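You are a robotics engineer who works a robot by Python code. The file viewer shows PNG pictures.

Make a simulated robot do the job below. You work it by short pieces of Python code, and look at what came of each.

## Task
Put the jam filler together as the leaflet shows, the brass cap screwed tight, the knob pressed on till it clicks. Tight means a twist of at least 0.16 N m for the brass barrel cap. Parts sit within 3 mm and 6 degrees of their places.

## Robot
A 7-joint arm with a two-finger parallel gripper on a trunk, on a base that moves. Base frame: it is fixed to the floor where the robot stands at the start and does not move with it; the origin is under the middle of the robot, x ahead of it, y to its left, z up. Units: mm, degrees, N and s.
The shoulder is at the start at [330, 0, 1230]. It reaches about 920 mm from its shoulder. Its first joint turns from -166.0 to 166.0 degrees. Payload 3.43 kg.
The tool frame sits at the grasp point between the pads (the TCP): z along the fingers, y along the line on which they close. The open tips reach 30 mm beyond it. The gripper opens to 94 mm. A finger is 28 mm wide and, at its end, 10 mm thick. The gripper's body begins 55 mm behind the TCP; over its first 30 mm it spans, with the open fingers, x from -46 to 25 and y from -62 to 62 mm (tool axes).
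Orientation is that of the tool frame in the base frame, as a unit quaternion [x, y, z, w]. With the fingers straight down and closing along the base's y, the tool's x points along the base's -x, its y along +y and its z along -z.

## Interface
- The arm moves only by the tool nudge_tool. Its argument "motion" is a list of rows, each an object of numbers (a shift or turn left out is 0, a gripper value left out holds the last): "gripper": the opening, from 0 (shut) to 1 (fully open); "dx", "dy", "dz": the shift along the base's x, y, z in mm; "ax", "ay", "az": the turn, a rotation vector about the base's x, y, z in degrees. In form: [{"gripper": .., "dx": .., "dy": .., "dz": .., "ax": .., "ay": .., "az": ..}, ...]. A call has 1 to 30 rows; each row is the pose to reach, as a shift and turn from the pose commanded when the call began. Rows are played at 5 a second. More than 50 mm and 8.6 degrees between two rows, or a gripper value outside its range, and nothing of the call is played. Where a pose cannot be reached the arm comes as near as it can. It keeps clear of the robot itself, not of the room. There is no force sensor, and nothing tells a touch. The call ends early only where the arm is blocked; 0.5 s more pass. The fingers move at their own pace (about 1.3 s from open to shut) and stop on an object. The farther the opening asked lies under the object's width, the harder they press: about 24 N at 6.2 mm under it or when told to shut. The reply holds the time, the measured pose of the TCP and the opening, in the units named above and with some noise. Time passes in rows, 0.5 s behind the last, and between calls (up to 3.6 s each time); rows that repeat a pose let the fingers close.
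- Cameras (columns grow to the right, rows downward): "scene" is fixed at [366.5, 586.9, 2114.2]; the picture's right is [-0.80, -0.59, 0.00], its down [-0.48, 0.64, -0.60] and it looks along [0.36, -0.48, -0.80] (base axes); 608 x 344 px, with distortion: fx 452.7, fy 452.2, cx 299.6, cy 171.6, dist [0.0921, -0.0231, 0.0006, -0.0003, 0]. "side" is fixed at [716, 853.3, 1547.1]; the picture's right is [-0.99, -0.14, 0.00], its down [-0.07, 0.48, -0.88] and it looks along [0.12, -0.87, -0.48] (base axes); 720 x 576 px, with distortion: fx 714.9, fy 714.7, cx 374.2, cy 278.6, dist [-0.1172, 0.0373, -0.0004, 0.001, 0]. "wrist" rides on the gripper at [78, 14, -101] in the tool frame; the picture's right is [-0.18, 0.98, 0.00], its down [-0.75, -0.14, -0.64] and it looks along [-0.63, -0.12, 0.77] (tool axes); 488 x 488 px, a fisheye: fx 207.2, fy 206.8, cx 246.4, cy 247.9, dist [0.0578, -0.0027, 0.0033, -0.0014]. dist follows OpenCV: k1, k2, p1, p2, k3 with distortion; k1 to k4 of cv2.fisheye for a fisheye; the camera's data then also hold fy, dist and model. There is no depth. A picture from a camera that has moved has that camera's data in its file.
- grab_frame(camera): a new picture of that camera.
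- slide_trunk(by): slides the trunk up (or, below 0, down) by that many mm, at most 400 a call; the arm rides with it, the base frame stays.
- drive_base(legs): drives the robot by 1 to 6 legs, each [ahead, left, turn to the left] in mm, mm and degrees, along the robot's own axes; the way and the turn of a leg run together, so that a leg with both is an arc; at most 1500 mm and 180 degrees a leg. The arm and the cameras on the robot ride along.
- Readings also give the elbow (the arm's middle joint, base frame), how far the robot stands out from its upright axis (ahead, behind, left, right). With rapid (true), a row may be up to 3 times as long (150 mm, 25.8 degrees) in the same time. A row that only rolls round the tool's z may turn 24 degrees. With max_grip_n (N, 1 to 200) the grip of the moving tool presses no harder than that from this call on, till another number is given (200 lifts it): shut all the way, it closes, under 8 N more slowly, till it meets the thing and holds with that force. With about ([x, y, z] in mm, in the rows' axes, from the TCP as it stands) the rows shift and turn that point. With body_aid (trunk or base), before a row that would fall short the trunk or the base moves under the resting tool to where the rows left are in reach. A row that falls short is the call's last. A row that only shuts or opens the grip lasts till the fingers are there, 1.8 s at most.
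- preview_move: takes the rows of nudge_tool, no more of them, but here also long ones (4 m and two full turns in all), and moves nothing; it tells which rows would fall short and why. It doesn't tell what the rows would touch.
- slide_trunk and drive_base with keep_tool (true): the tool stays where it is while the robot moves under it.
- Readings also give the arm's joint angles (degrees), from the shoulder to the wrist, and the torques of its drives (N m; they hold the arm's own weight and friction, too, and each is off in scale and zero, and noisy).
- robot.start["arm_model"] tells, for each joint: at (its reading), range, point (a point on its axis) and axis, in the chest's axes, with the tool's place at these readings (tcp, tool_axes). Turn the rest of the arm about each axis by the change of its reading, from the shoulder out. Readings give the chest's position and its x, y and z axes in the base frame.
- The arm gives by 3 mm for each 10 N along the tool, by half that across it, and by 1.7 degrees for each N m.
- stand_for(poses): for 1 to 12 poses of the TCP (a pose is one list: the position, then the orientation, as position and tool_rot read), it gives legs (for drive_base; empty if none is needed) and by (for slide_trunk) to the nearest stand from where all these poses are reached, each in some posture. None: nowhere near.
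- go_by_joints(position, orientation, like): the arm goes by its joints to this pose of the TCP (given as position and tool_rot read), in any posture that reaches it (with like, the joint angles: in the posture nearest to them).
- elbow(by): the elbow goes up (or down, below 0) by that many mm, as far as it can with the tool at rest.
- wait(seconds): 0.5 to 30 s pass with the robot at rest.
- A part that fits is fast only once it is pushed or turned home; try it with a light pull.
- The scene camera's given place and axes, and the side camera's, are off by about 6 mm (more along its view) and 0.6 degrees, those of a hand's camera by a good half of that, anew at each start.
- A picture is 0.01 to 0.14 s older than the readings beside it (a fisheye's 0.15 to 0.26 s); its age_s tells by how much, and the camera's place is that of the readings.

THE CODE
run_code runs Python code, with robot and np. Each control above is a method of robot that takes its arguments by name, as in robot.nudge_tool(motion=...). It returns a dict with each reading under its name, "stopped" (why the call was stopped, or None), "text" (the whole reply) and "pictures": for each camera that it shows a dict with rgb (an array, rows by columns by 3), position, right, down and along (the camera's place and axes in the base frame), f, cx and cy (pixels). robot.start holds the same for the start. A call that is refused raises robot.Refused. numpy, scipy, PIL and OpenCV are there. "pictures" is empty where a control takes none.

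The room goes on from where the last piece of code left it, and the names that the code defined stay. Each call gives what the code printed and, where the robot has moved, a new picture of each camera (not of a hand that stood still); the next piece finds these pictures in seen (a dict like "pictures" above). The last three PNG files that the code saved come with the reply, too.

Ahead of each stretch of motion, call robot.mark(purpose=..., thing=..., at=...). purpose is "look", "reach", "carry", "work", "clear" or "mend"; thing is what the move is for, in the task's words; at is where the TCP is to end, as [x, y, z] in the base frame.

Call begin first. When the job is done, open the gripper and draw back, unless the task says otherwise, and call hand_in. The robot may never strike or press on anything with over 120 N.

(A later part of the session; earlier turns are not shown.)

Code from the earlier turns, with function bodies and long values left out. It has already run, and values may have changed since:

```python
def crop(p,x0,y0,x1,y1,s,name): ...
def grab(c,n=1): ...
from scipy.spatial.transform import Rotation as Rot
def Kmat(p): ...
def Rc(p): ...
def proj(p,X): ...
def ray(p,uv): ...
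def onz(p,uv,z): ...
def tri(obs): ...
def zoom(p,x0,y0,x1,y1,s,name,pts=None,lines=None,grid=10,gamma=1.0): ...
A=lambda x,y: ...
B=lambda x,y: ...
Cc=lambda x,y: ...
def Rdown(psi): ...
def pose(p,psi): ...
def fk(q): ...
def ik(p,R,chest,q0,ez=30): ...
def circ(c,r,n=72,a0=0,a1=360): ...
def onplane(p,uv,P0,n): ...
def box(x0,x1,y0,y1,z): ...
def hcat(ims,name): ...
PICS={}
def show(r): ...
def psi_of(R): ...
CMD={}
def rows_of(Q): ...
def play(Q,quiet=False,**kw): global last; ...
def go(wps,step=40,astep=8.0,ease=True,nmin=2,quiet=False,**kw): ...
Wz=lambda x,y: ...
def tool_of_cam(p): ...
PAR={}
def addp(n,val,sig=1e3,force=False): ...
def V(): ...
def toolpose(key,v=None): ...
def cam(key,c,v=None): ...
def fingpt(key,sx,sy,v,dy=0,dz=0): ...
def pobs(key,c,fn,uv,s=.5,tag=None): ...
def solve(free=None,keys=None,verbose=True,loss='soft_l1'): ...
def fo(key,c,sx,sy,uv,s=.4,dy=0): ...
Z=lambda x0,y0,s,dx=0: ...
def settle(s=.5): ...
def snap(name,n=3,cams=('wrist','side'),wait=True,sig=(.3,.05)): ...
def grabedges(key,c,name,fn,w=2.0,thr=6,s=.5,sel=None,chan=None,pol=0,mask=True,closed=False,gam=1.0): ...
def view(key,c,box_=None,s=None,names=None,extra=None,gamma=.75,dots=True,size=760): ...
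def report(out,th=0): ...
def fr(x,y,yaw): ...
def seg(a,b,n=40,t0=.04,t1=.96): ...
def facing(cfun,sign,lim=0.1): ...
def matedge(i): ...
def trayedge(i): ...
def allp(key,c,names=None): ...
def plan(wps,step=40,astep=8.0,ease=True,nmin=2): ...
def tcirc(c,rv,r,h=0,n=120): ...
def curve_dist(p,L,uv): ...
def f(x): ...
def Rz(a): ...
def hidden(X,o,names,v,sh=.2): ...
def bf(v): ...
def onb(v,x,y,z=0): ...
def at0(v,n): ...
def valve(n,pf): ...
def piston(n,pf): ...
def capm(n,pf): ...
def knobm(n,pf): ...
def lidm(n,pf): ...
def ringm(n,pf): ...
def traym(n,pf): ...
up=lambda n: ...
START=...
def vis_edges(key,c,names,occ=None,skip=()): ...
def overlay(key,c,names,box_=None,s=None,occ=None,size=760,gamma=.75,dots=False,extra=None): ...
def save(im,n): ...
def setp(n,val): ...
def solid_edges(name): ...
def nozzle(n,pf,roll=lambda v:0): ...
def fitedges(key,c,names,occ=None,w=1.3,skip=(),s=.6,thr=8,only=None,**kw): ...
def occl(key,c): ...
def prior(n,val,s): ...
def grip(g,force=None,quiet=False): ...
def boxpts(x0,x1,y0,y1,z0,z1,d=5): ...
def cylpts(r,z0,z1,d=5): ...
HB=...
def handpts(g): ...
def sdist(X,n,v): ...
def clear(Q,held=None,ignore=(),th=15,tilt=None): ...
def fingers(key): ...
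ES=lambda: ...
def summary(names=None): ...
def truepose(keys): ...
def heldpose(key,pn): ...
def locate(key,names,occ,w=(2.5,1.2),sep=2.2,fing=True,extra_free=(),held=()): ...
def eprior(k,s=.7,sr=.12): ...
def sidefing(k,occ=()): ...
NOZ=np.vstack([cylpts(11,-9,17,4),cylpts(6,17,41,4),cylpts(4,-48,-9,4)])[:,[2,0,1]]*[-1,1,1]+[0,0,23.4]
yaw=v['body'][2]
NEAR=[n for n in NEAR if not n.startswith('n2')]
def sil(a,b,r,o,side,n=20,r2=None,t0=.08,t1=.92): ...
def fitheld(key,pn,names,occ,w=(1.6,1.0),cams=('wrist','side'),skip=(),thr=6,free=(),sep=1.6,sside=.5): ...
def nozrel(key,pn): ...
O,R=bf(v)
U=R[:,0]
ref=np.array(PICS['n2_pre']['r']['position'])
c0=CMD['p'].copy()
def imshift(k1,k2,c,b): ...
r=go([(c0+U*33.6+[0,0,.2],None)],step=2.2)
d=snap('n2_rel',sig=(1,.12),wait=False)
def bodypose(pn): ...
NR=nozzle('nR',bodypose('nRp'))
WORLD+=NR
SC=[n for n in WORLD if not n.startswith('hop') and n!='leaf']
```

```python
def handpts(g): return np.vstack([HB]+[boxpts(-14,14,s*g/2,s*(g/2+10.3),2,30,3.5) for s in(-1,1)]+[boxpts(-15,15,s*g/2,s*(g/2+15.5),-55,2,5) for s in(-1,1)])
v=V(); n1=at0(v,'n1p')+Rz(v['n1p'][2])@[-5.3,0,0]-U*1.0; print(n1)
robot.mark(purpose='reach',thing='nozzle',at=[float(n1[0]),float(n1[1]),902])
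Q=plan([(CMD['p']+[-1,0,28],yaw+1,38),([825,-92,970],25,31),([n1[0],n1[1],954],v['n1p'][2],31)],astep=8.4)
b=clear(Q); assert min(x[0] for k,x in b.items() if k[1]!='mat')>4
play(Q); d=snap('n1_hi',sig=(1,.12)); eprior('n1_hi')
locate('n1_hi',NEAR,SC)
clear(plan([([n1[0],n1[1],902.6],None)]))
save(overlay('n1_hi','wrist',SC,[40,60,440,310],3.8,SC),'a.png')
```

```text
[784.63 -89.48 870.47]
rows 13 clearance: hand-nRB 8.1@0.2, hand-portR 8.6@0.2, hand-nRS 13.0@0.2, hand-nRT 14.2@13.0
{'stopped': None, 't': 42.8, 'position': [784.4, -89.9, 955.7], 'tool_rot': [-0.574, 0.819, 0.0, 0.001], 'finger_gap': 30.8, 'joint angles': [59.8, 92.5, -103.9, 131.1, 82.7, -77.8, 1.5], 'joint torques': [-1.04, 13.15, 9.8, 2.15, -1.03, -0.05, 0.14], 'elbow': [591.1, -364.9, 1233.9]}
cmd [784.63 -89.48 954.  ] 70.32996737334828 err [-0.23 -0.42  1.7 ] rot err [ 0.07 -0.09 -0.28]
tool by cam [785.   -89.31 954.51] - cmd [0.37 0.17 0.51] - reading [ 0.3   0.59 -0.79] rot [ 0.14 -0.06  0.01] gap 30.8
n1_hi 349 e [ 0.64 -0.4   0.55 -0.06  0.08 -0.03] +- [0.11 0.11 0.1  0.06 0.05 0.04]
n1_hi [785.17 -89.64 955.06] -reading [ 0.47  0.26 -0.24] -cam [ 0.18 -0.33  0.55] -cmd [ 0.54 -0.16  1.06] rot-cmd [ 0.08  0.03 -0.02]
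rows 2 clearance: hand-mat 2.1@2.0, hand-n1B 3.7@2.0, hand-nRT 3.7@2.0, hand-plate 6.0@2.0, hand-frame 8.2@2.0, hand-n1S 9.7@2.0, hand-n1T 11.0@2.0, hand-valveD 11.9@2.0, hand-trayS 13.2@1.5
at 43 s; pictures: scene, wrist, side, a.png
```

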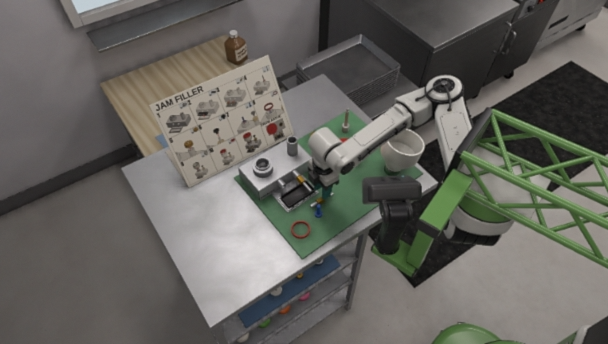

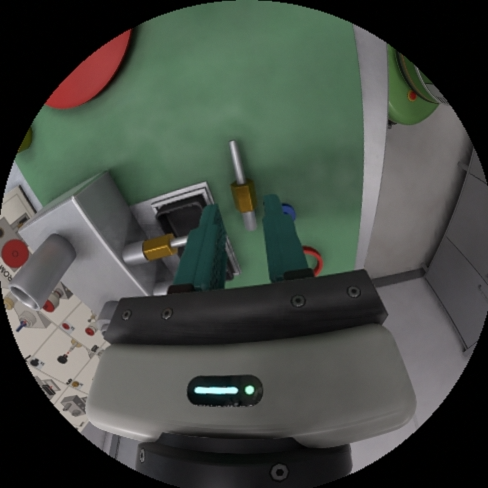

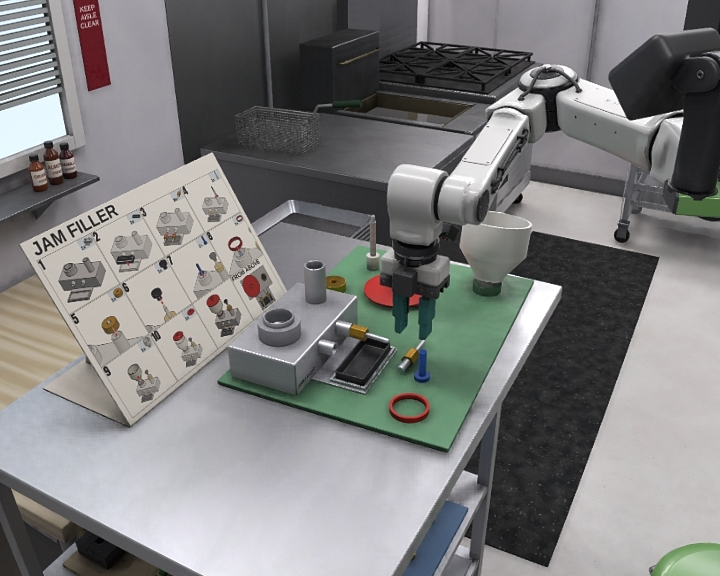

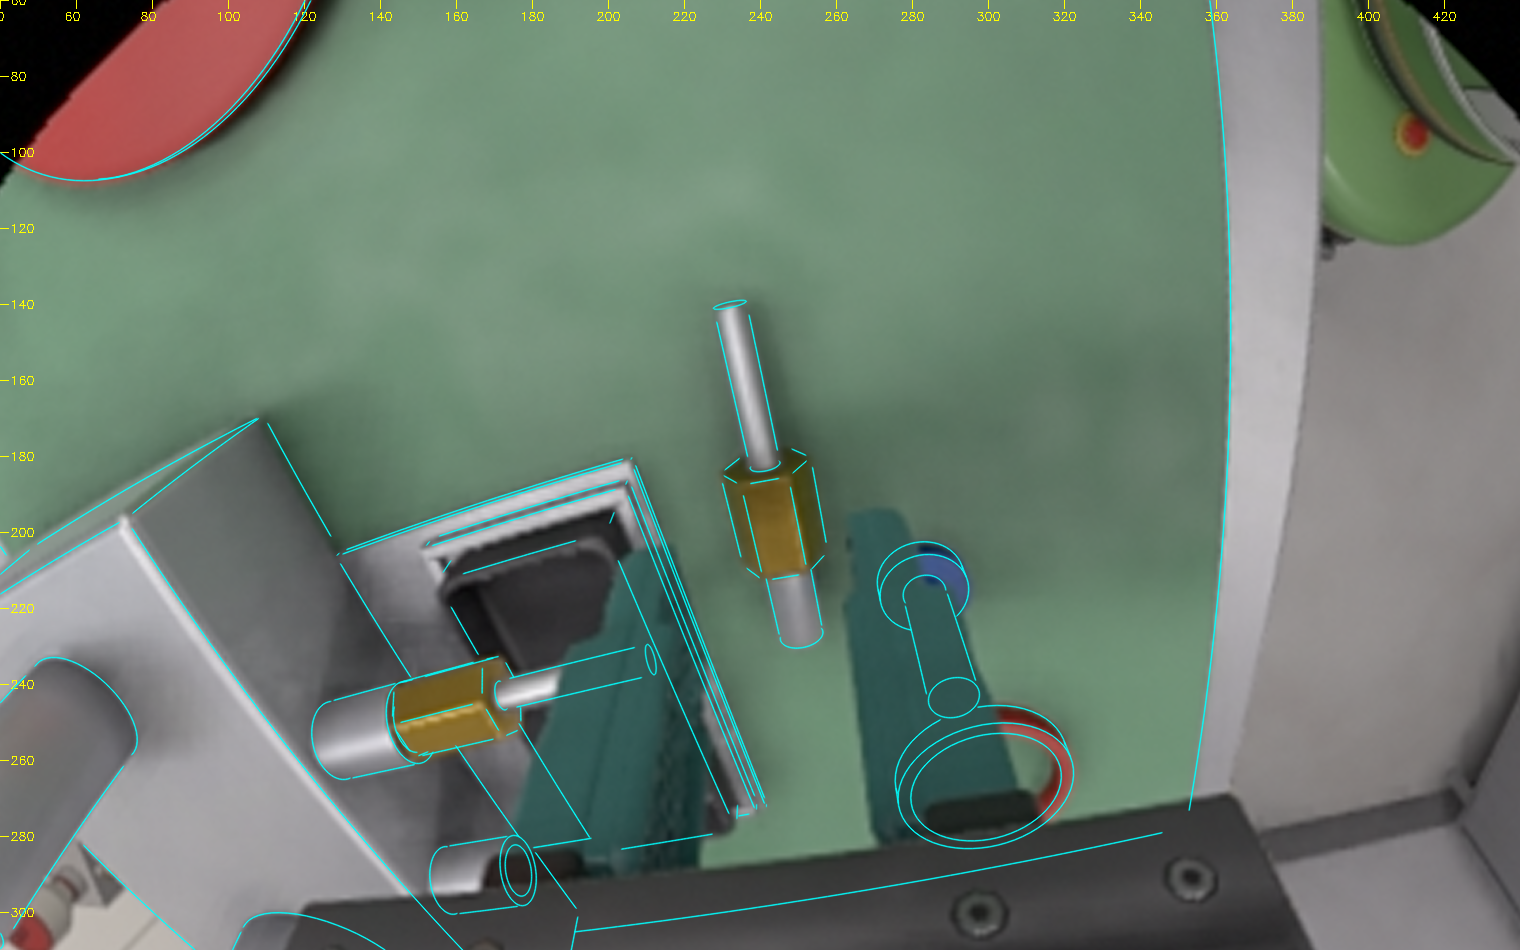

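```python
r=go([([n1[0]-.5,n1[1]+.1,902.4],None)],step=14)
assert abs(r['position'][2]-902.6)<2.2
grip(0,24); d=snap('n1_grip',sig=(1,.12),wait=False)
hcat([zoom(d['wrist'],110,130,310,300,5,None,gamma=.7),zoom(d['side'],335,310,445,395,7,None,gamma=.7)],'a.png')
```

```text
{'stopped': None, 't': 44.5, 'position': [785.0, -91.5, 902.9], 'tool_rot': [-0.574, 0.819, 0.001, 0.0], 'finger_gap': 30.8, 'joint angles': [58.9, 87.6, -111.0, 128.2, 74.9, -75.2, 1.5], 'joint torques': [0.06, 14.0, 9.3, 3.69, -1.01, -0.05, 0.18], 'elbow': [590.8, -359.3, 1199.8]}
cmd [784.13 -89.38 902.4 ] 70.32996737334828 err [ 0.87 -2.12  0.5 ] rot err [ 0.09  0.07 -0.28]
{'stopped': None, 't': 45.5, 'position': [786.0, -91.1, 903.0], 'tool_rot': [-0.574, 0.819, 0.001, 0.0], 'finger_gap': 20.5, 'joint angles': [58.9, 87.6, -110.9, 128.3, 74.9, -75.2, 1.5], 'joint torques': [-0.58, 13.97, 9.83, 4.02, -1.04, -0.12, 0.24], 'elbow': [591.0, -358.8, 1205.2]}
cmd [784.13 -89.38 902.4 ] 70.32996737334828 err [ 1.87 -1.72  0.6 ] rot err [ 0.09  0.07 -0.28]
tool by cam [786.35 -89.47 903.05] - cmd [ 2.22 -0.09  0.65] - reading [0.35 1.63 0.05] rot [ 0.07  0.06 -0.04] gap 20.5
at 46 s; pictures: scene, wrist, side, a.png
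```

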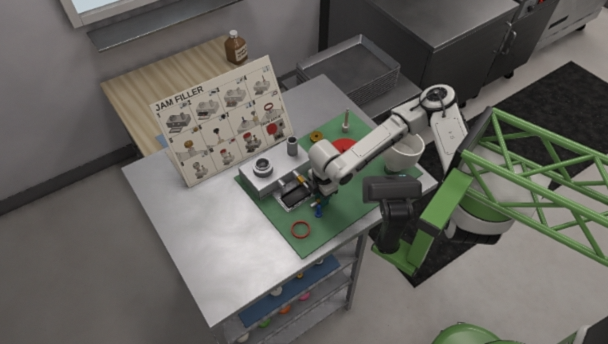

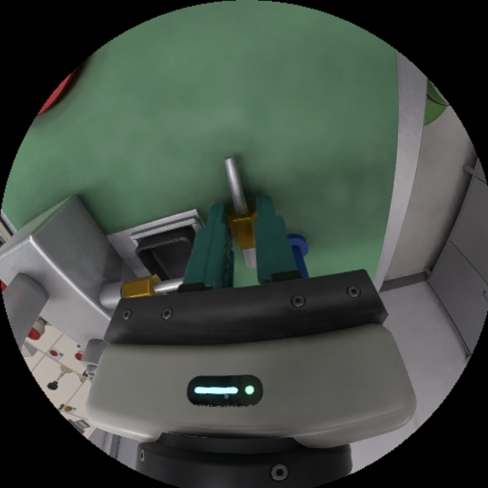

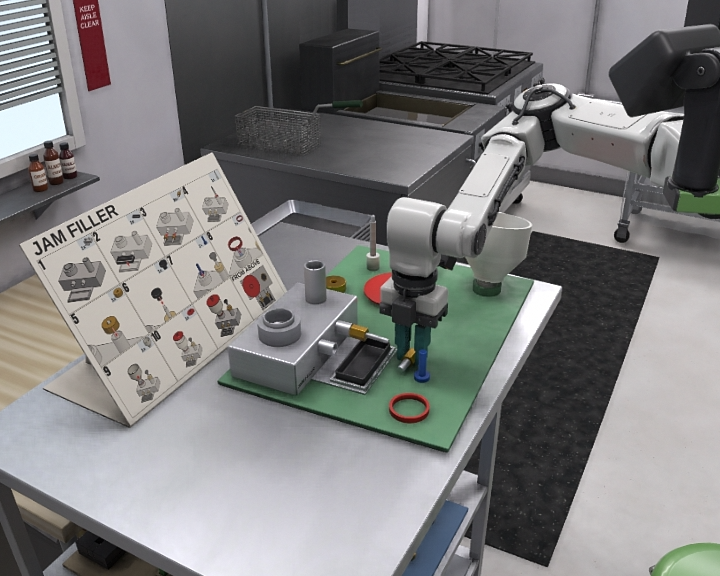

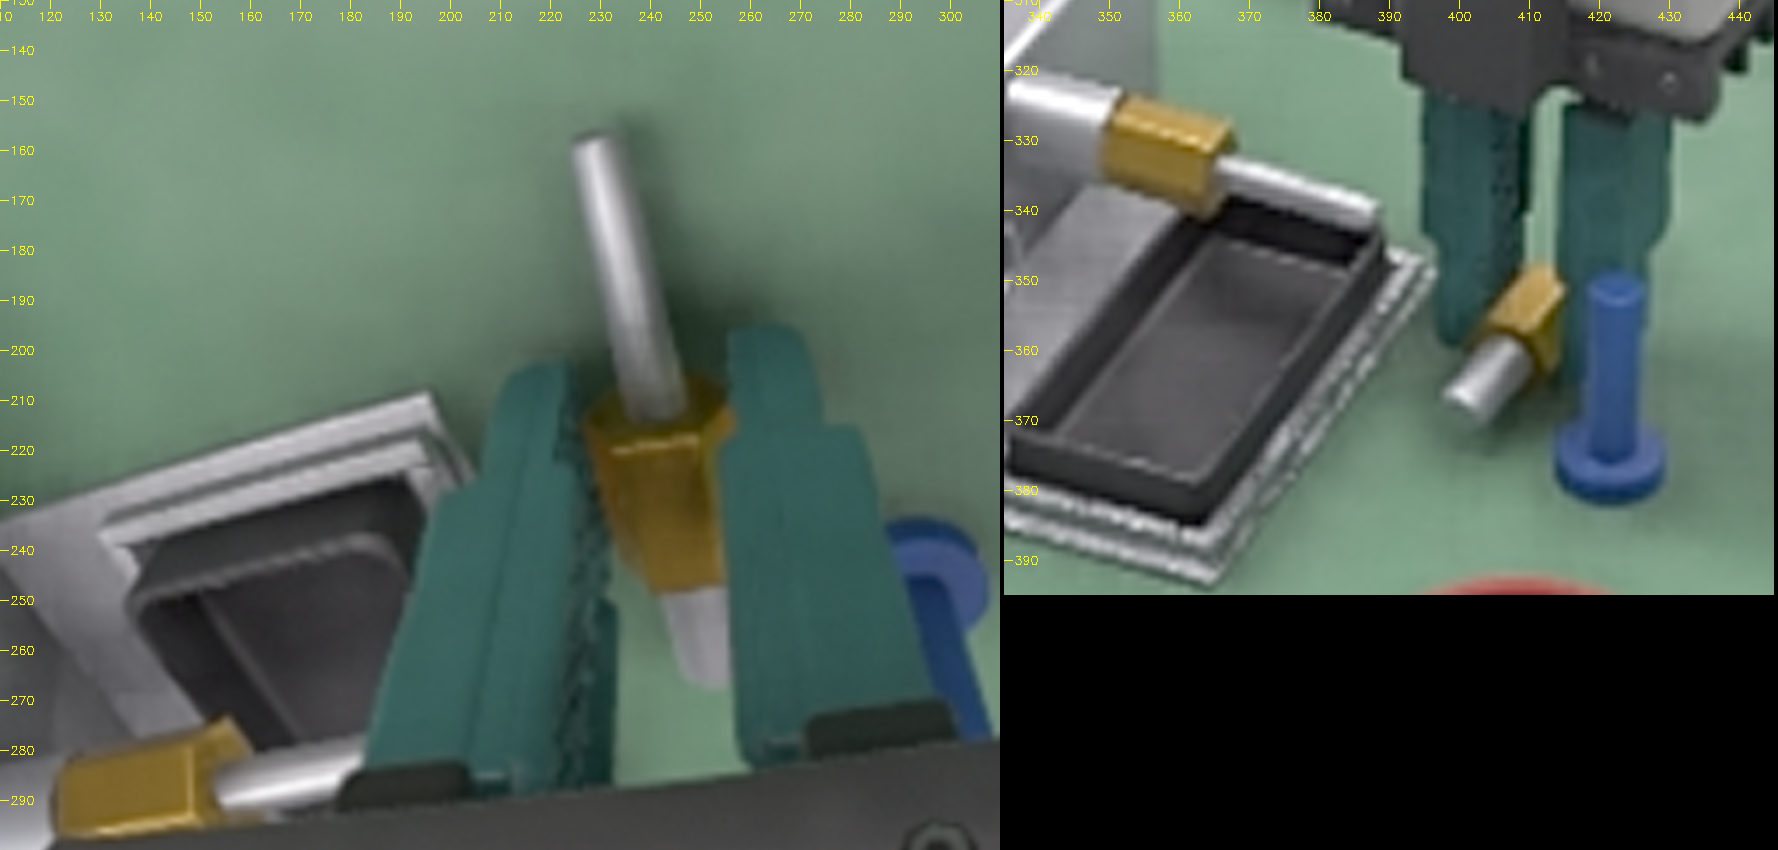

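```python
for n in('n1B','n1S','n1T'): WORLD.remove(n)
SC=[n for n in WORLD if not n.startswith('hop') and n!='leaf']; NEAR=[n for n in NEAR if not n.startswith('n1')]
pv=v['ports'][0]-.3; zt=v['z0'][0]+v['ports'][1]+23.3
P1=onb(v,-95,pv,0); P2=onb(v,-74,pv,0)
robot.mark(purpose='carry',thing='nozzle',at=[float(P2[0]),float(P2[1]),float(zt)])
Q=plan([([783.5,-89,952],68),([803,-56,968],25),([P1[0],P1[1],zt+4],yaw)],astep=8.4)
Q=np.vstack([Q,[np.r_[(P1+P2)[:2]/2,zt,yaw,0],np.r_[P2[:2],zt,yaw,0]]])
b=clear(Q,NOZ+[-2,0,0]); assert min(x[0] for k,x in b.items() if k[1]!='mat')>4
play(Q); d=snap('n1_pre',sig=(1,.12)); eprior('n1_pre')
addp('h_n1',[5.5,.4,-23.5,0,0,0],[2,.7,1.5,15,3,1.5])
pf=heldpose('n1_pre','h_n1'); HN=nozzle('n1h',pf)
locate('n1_pre',NEAR+['lidD'],SC+HN)
out=fitheld('n1_pre','h_n1',HN,SC+HN,w=(2,1.2,1)); nozrel('n1_pre','h_n1')
hcat([overlay('n1_pre','wrist',['portL','portR','frame']+HN,[130,140,300,295],5.5,SC+HN+fingers('n1_pre'),dots=True),overlay('n1_pre','side',['portL']+HN,[312,325,402,375],10,SC+HN+fingers('n1_pre'),dots=True)],'a.png')
```

```text
rows 15 clearance: held-mat 2.9@0.2, held-portL 6.3@15.0, hand-mat 7.2@0.2, hand-nRT 8.7@0.2, held-valveS 10.1@10.2, hand-plate 12.7@0.2, held-trayS 13.7@14.0, hand-valveD 13.8@0.2, hand-frame 14.0@0.2
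{'stopped': None, 't': 49.7, 'position': [853.6, -28.5, 937.7], 'tool_rot': [0.136, 0.991, 0.0, -0.002], 'finger_gap': 20.5, 'joint angles': [46.3, 85.7, -101.4, 116.0, 81.3, -81.8, 86.4], 'joint torques': [0.42, 15.16, 11.0, 3.16, -1.09, -0.06, 0.2], 'elbow': [652.2, -299.3, 1197.6]}
cmd [854.24 -27.93 937.24] -15.949888295650995 err [-0.64 -0.57  0.46] rot err [0.03 0.23 0.32]
tool by cam [853.55 -28.87 937.81] - cmd [-0.69 -0.94  0.57] - reading [-0.05 -0.37  0.11] rot [0.07 0.2  0.35] gap 20.5
n1_pre 383 e [-0.21 -0.53 -0.42 -0.15 -0.1   0.02] +- [0.09 0.07 0.1  0.03 0.07 0.03]
n1_pre [853.38 -28.92 937.38] -reading [-0.22 -0.42 -0.32] -cam [-0.17 -0.05 -0.42] -cmd [-0.86 -0.99  0.15] rot-cmd [-0.08  0.1   0.37]
h_n1 [  6.08   0.57 -24.4    0.88   0.42  -0.36] +- [0.18 0.12 0.25 0.94 0.32 0.18]
stem end (u,v,z) [-31.6   28.57  42.19] axis deg (yaw,pitch) [ 0.02 -0.5 ] ports [29.95 43.47 24.89]
at 50 s; pictures: scene, wrist, side, a.png
```

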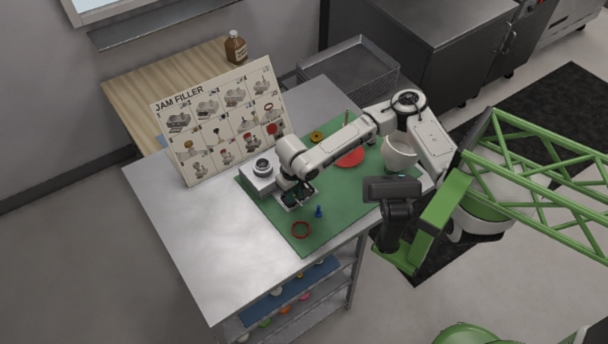

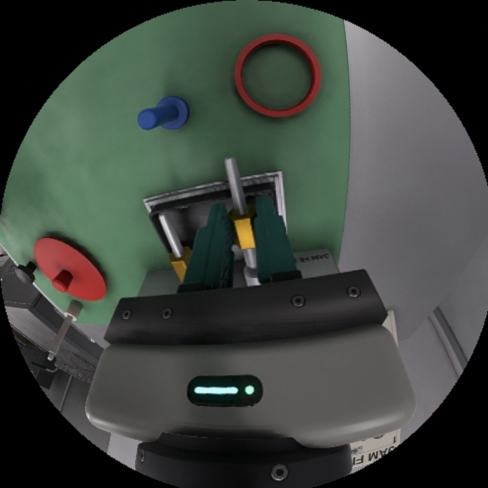

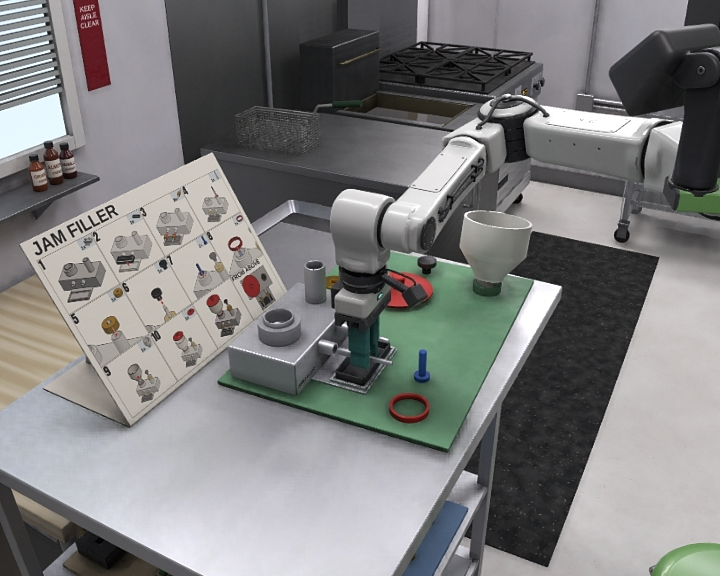

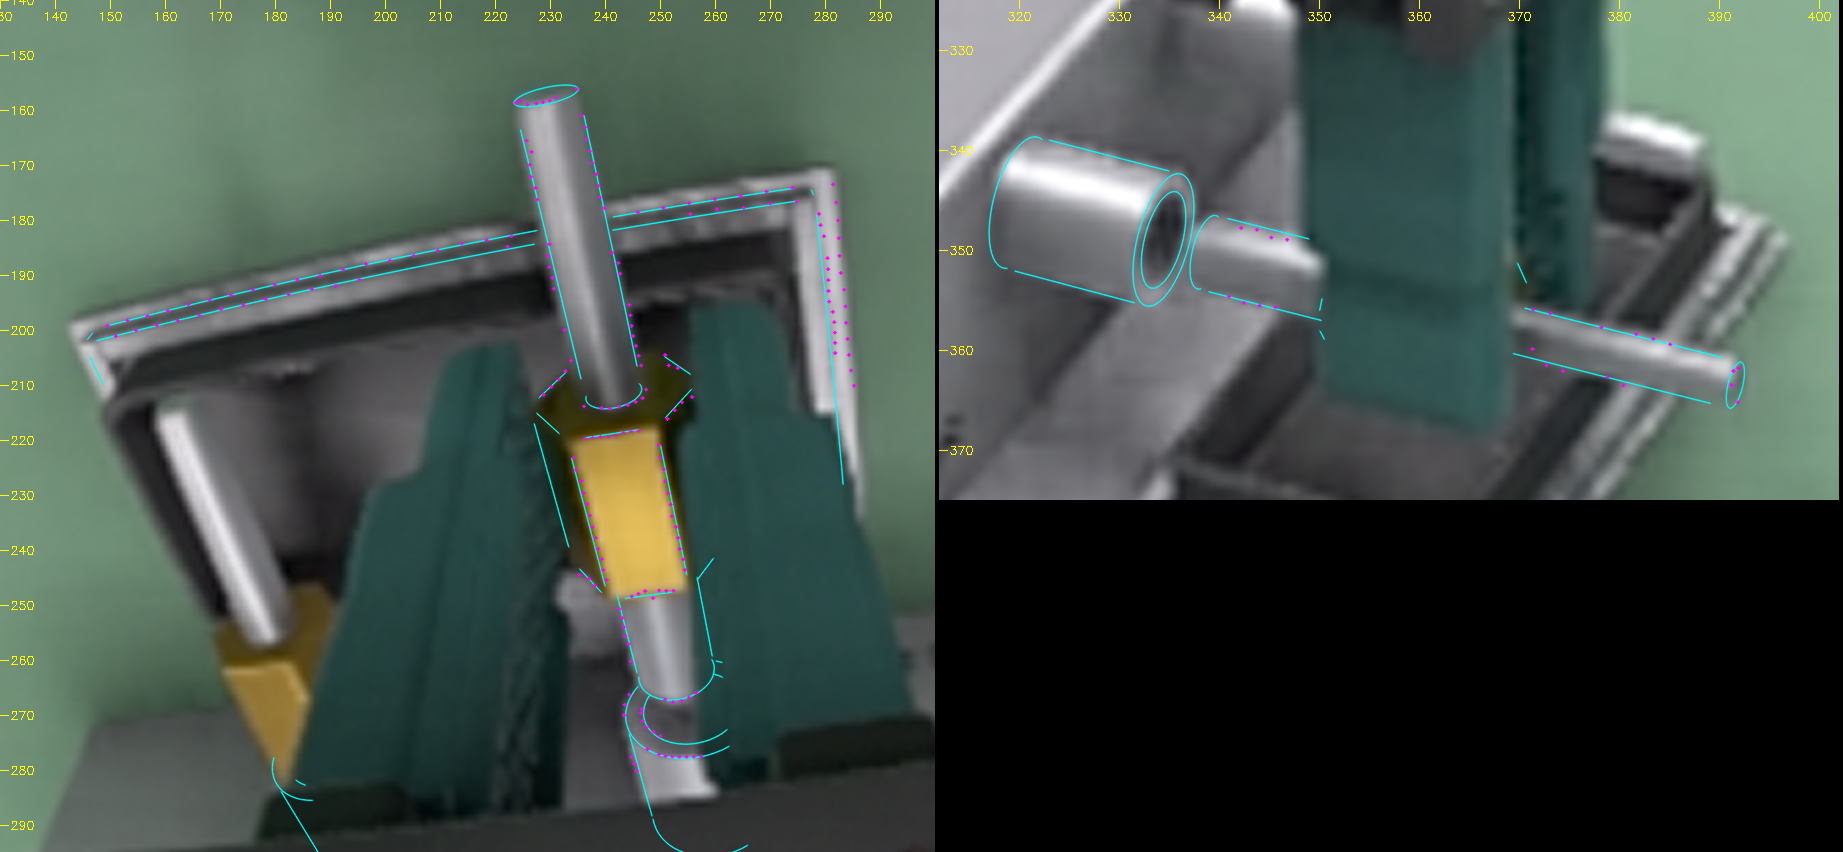

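```python
ref=np.array(PICS['n1_pre']['r']['position']); c0=CMD['p']+R@[0,1.35,.9]
robot.mark(purpose='work',thing='nozzle',at=[float(a) for a in c0+U*31])
r=play([np.r_[c0+U*u,yaw,0] for u in(2,5,8,11.5)]); m=(np.array(r['position'])-ref)@R; print('moved',m)
assert m[0]>10.3
r=play([np.r_[c0+U*u,yaw,0] for u in(15.5,20,24.5,28,30.5,32.3)]); m=(np.array(r['position'])-ref)@R; print('moved',m)
d=snap('n1_b',sig=(1,.12)); eprior('n1_b')
pf=heldpose('n1_b','h_n1'); HN=nozzle('n1h',pf)
locate('n1_b',['mat','valveD','valveS','ring','lidD','frame'],SC+HN); nozrel('n1_b','h_n1')
print('body shift px',imshift('p0','n1_b','side',[225,300,300,398]))
hcat([zoom(PICS[k]['wrist'],215,190,275,280,10,None) for k in('n2_c','n1_b')],'a.png')
```

```text
{'stopped': None, 't': 51.5, 'position': [864.9, -31.2, 938.4], 'tool_rot': [0.137, 0.991, -0.001, -0.002], 'finger_gap': 20.5, 'joint angles': [45.4, 86.4, -101.4, 113.7, 82.3, -81.2, 85.0], 'joint torques': [-0.99, 15.48, 10.22, 2.96, -1.07, 0.12, 0.05], 'elbow': [656.2, -297.4, 1202.2]}
cmd [865.67 -29.79 938.14] -15.949888295650995 err [-0.77 -1.41  0.26] rot err [-0.08  0.24  0.21]
moved [11.61  0.51  0.7 ]
{'stopped': None, 't': 53.0, 'position': [884.9, -34.6, 937.8], 'tool_rot': [0.139, 0.99, 0.0, -0.003], 'finger_gap': 20.5, 'joint angles': [44.1, 86.2, -100.6, 109.4, 83.1, -81.4, 82.0], 'joint torques': [-1.3, 16.26, 12.65, 1.94, -1.82, 0.46, 0.09], 'elbow': [660.5, -292.8, 1199.3]}
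cmd [885.67 -35.51 938.14] -15.949888295650995 err [-0.77  0.91 -0.34] rot err [ 0.05  0.34 -0.03]
moved [31.77  2.74  0.1 ]
tool by cam [885.39 -36.19 937.18] - cmd [-0.27 -0.69 -0.96] - reading [ 0.49 -1.59 -0.62] rot [0.09 0.22 0.13] gap 20.5
n1_b 274 e [-2.15 -0.06  0.95 -0.08 -0.03  0.02] +- [0.1  0.1  0.18 0.03 0.09 0.04]
n1_b [883.29 -35.78 938.13] -reading [-1.61 -1.18  0.33] -cam [-2.11  0.42  0.95] -cmd [-2.38 -0.27 -0.01] rot-cmd [0.01 0.19 0.16]
stem end (u,v,z) [-1.   30.05 42.85] axis deg (yaw,pitch) [-0.2 -0.6] ports [29.95 43.47 24.89]
body shift px [-0.    0.05]
at 54 s; pictures: scene, wrist, side, a.png
```

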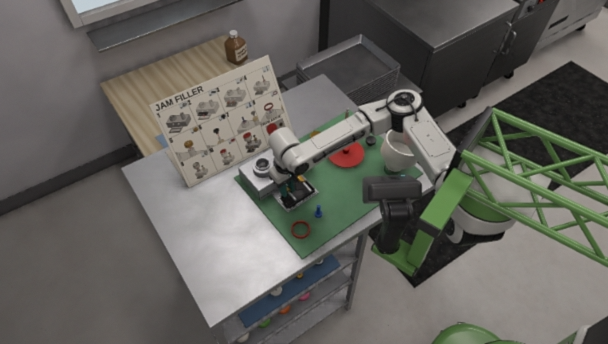

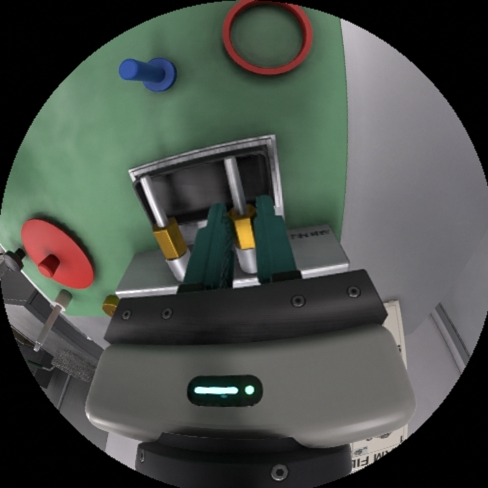

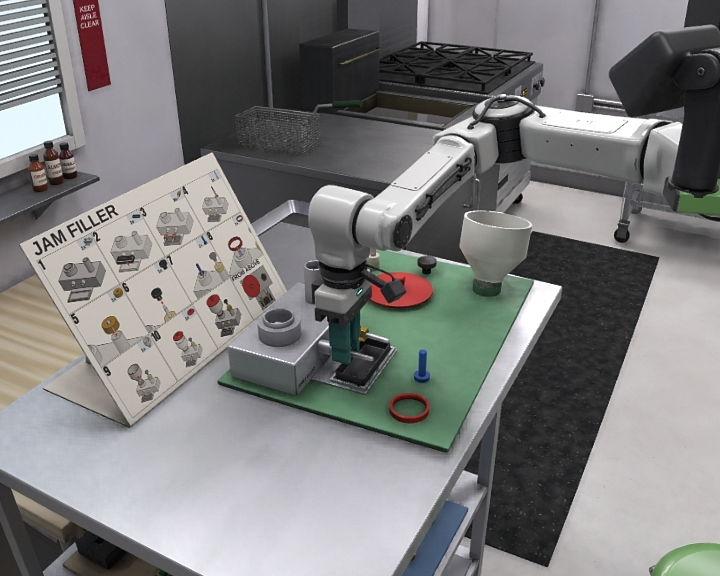

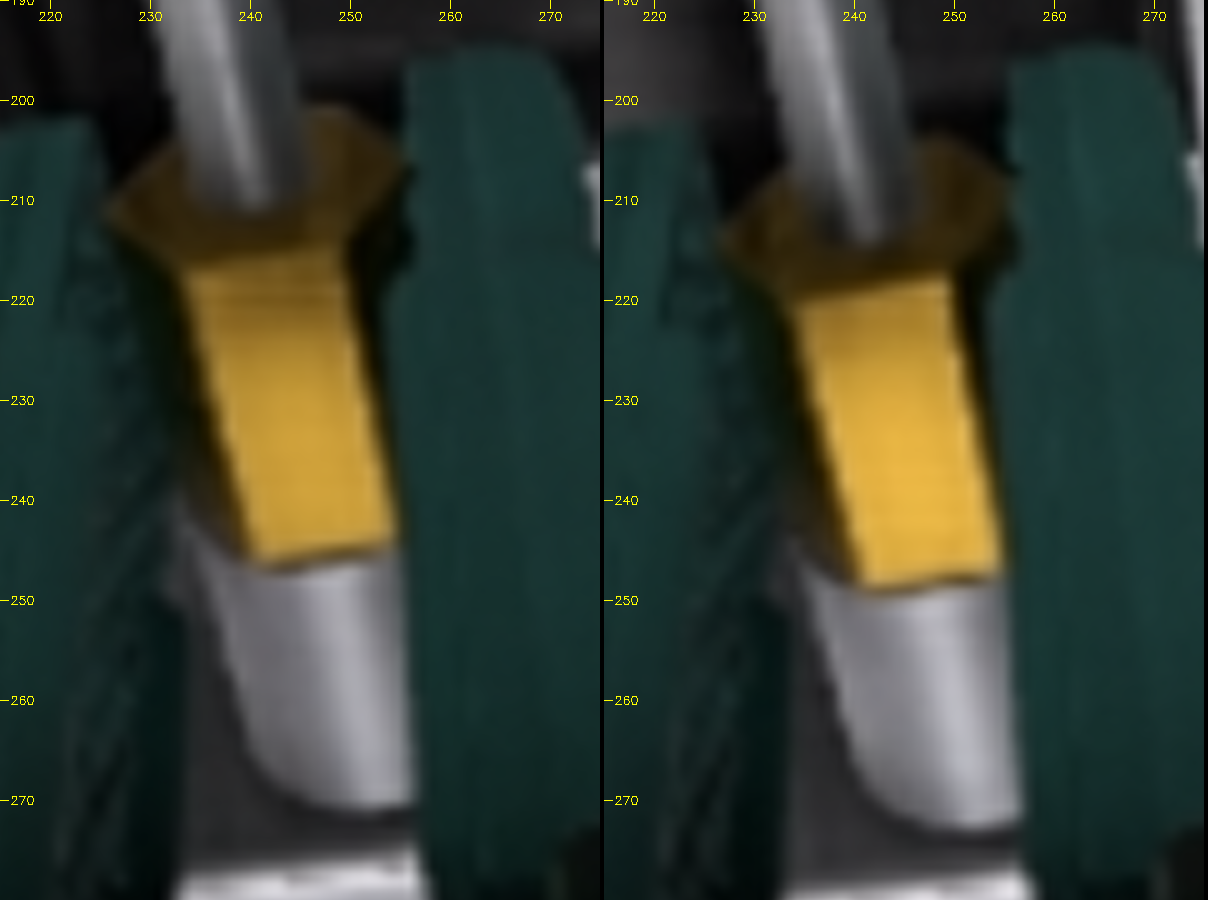

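```python
robot.mark(purpose='clear',thing='nozzle',at=[float(a) for a in CMD['p']+[0,0,40]])
grip(34,quiet=True)
NL=nozzle('nL',bodypose('nLp')); WORLD+=NL; PAR['nLp']['v'][:]=[-38.1,29.95,41.6,0,-2,0]
v=V(); pp=at0(v,'pistp'); print(pp,v['pd'])
robot.mark(purpose='reach',thing='piston',at=[float(pp[0]),float(pp[1]),983])
Q=plan([(CMD['p']+[-1.5,0,32],None,34),([868,-120,1005],None,34),([878,-300,1035],None,34),([pp[0],pp[1],1028],None,34)],step=45)
b=clear(Q); assert min(x[0] for k,x in b.items() if k[1]!='mat')>4
play(Q); d=snap('pist_hi',sig=(1,.12)); eprior('pist_hi')
SC=[n for n in WORLD if not n.startswith('hop') and n!='leaf']
save(overlay('pist_hi','wrist',SC,[100,30,488,310],3.9,SC),'a.png')
zoom(d['wrist'],200,170,300,290,9,'b.png')
```

```text
[ 891.67 -392.18  870.47] [ 12.3   29.13   5.79 106.     3.   117.  ]
rows 11 clearance: hand-nLB 5.3@0.2, hand-portL 6.3@0.2, hand-nLS 10.6@0.2, hand-nLT 12.6@0.2, hand-pistT 12.6@10.0
{'stopped': None, 't': 57.4, 'position': [891.5, -393.8, 1025.9], 'tool_rot': [0.137, 0.991, 0.0, 0.0], 'finger_gap': 34.1, 'joint angles': [67.1, 93.1, -93.4, 83.5, 93.3, -87.0, 32.0], 'joint torques': [-0.47, 18.86, 10.35, 1.66, -1.0, -0.07, 0.17], 'elbow': [548.9, -389.5, 1245.7]}
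cmd [ 891.67 -392.18 1028.  ] -15.949888295650995 err [-0.17 -1.62 -2.1 ] rot err [0.   0.   0.21]
tool by cam [ 892.53 -393.38 1026.25] - cmd [ 0.86 -1.21 -1.75] - reading [1.03 0.32 0.35] rot [-0.1  -0.07  0.17] gap 34.1
at 58 s; pictures: scene, wrist, side, a.png, b.png
```

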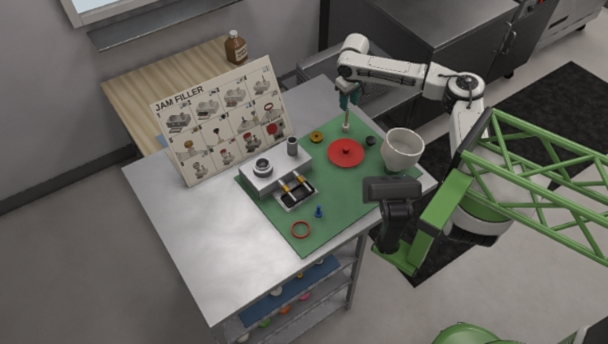

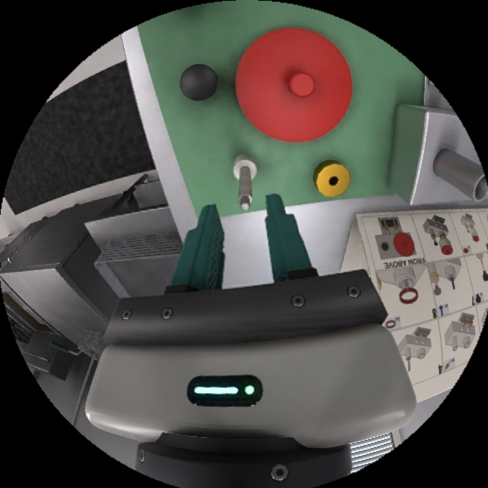

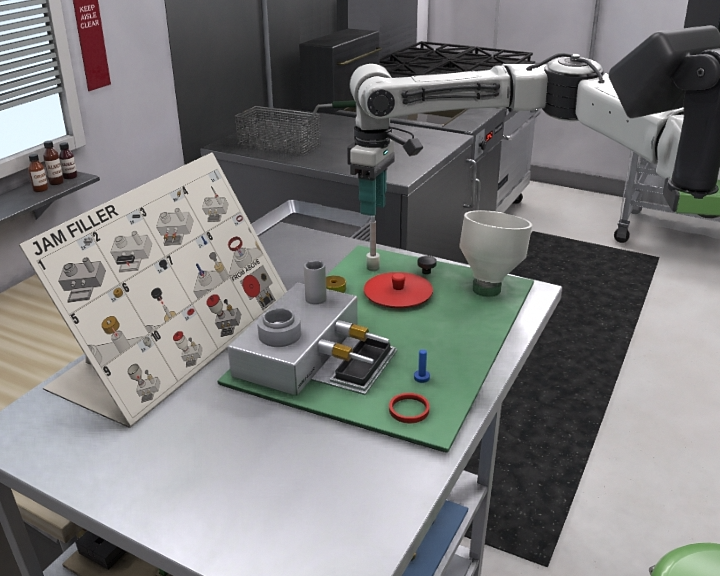

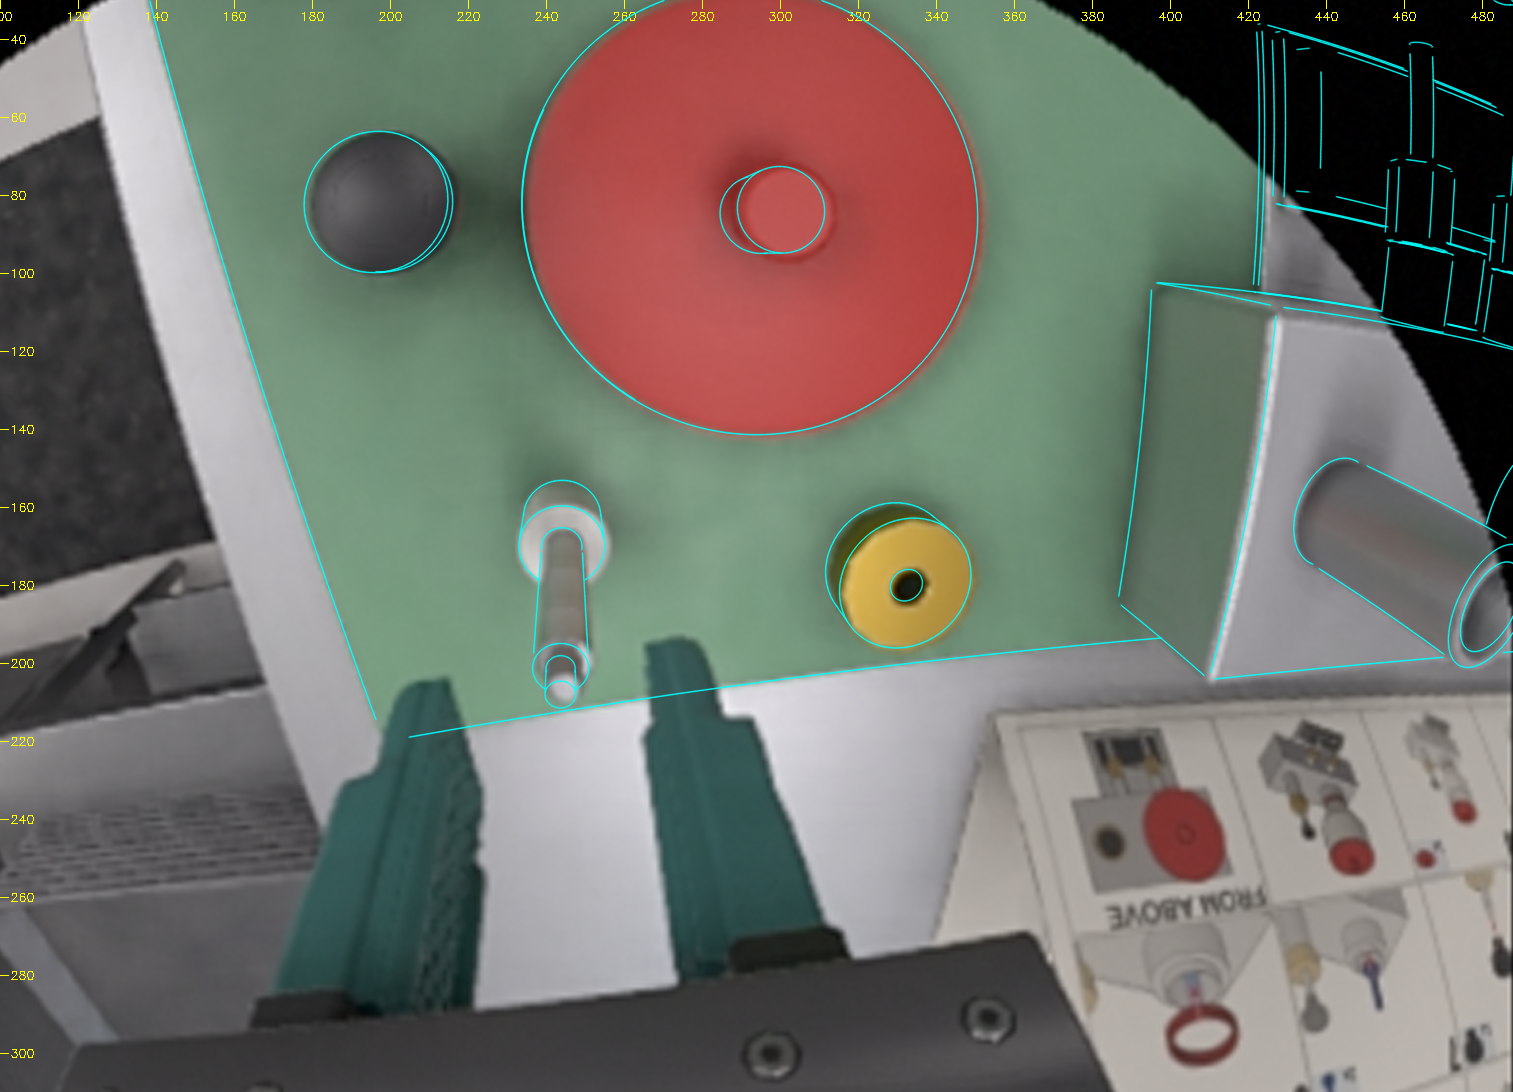

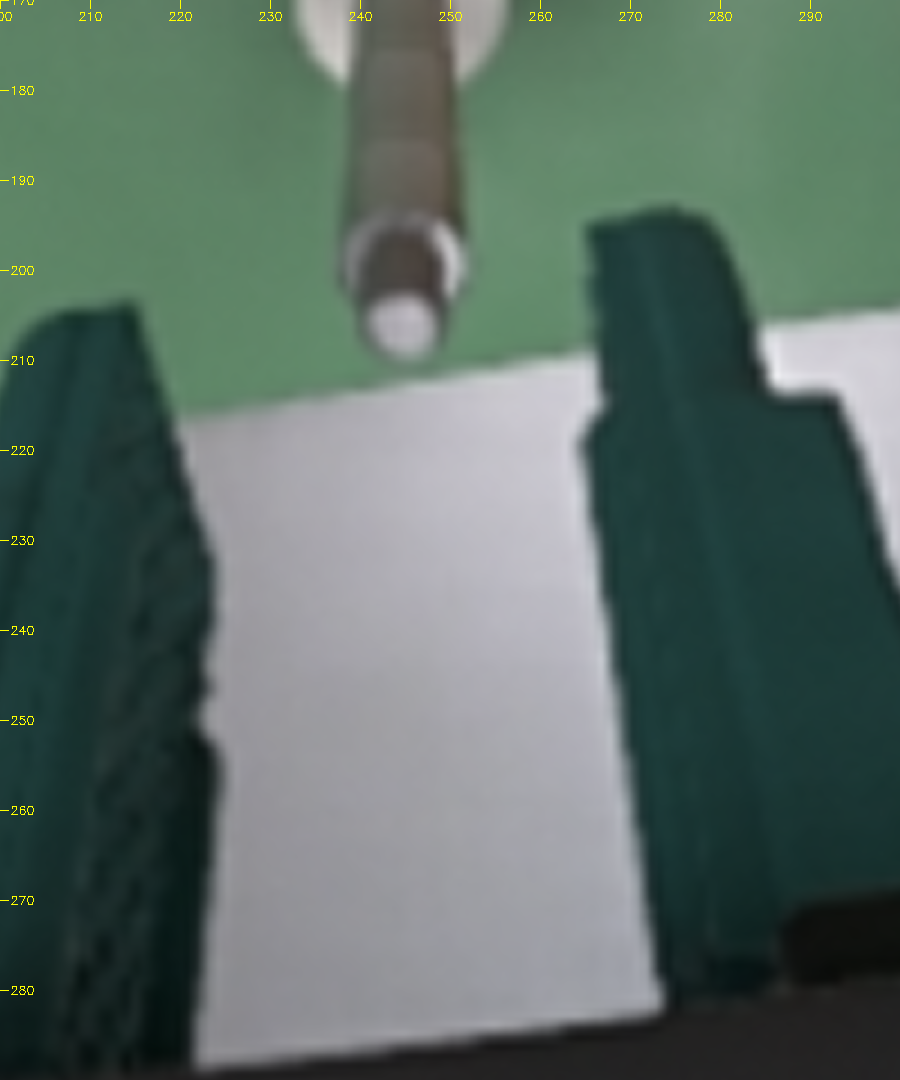

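```python
PAR['e_pist_hi']['v'][:3]=[-.3,-.6,0]
FAR=['mat','pistH','pistR','pistT','cap','knobH','lidD','barrel']
for w in(2,1.2):
    fitedges('pist_hi','wrist',FAR,SC,w=w,sep=2.0)
    fitedges('p0','side',['pistH','pistR','pistT','cap','knobH','knobS','barrel','lidD'],START+['hop0'],w=1.1,sep=1.5)
    sidefing('pist_hi')
    solve(free=['e_pist_hi','pistp','pd','capp','cd','knobp','kd','lidp','ld','barp'],verbose=False)
summary(['pistp','pd','capp','cd','knobp','kd','lidp','ld','barp']); truepose(['pist_hi'])
save(overlay('pist_hi','wrist',SC,[160,50,488,230],4.7,SC,dots=True),'a.png')
save(overlay('p0','side',START,[295,205,445,312],10,START,dots=True),'b.png')
zoom(PICS['pist_hi']['side'],300,300,410,395,10,'c.png')
```

```text
barp [ 60.02 -69.73  17.82 124.1   14.12] +- [0.09 0.04 0.04 0.16 0.21]
pistp [ 891.29 -391.6 ] +- [0.15 0.2 ]
pd [ 12.74  29.29   5.85 106.18   3.07 113.48] +- [0.14 0.38 0.09 0.65 0.3  0.78]
capp [ 952.35 -297.75] +- [0.19 0.17]
cd [22.53 16.89  6.21] +- [0.12 0.25 0.18]
knobp [ 784.72 -389.59] +- [0.21 0.26]
kd [ 7.96 17.61 18.29 27.12] +- [0.76 0.57 0.15 0.34]
lidp [ 830.87 -301.3 ] +- [0.07 0.16]
ld [63.91  7.    9.86 11.   34.  ] +- [0.08 1.5  0.12 1.   2.  ]
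pist_hi [ 891.7  -393.33 1025.07] -reading [ 0.2   0.37 -0.83] -cam [-0.83  0.05 -1.18] -cmd [ 0.03 -1.15 -2.93] rot-cmd [ 0.06 -0.12  0.14]
at 58 s; pictures: a.png, b.png, c.png
```

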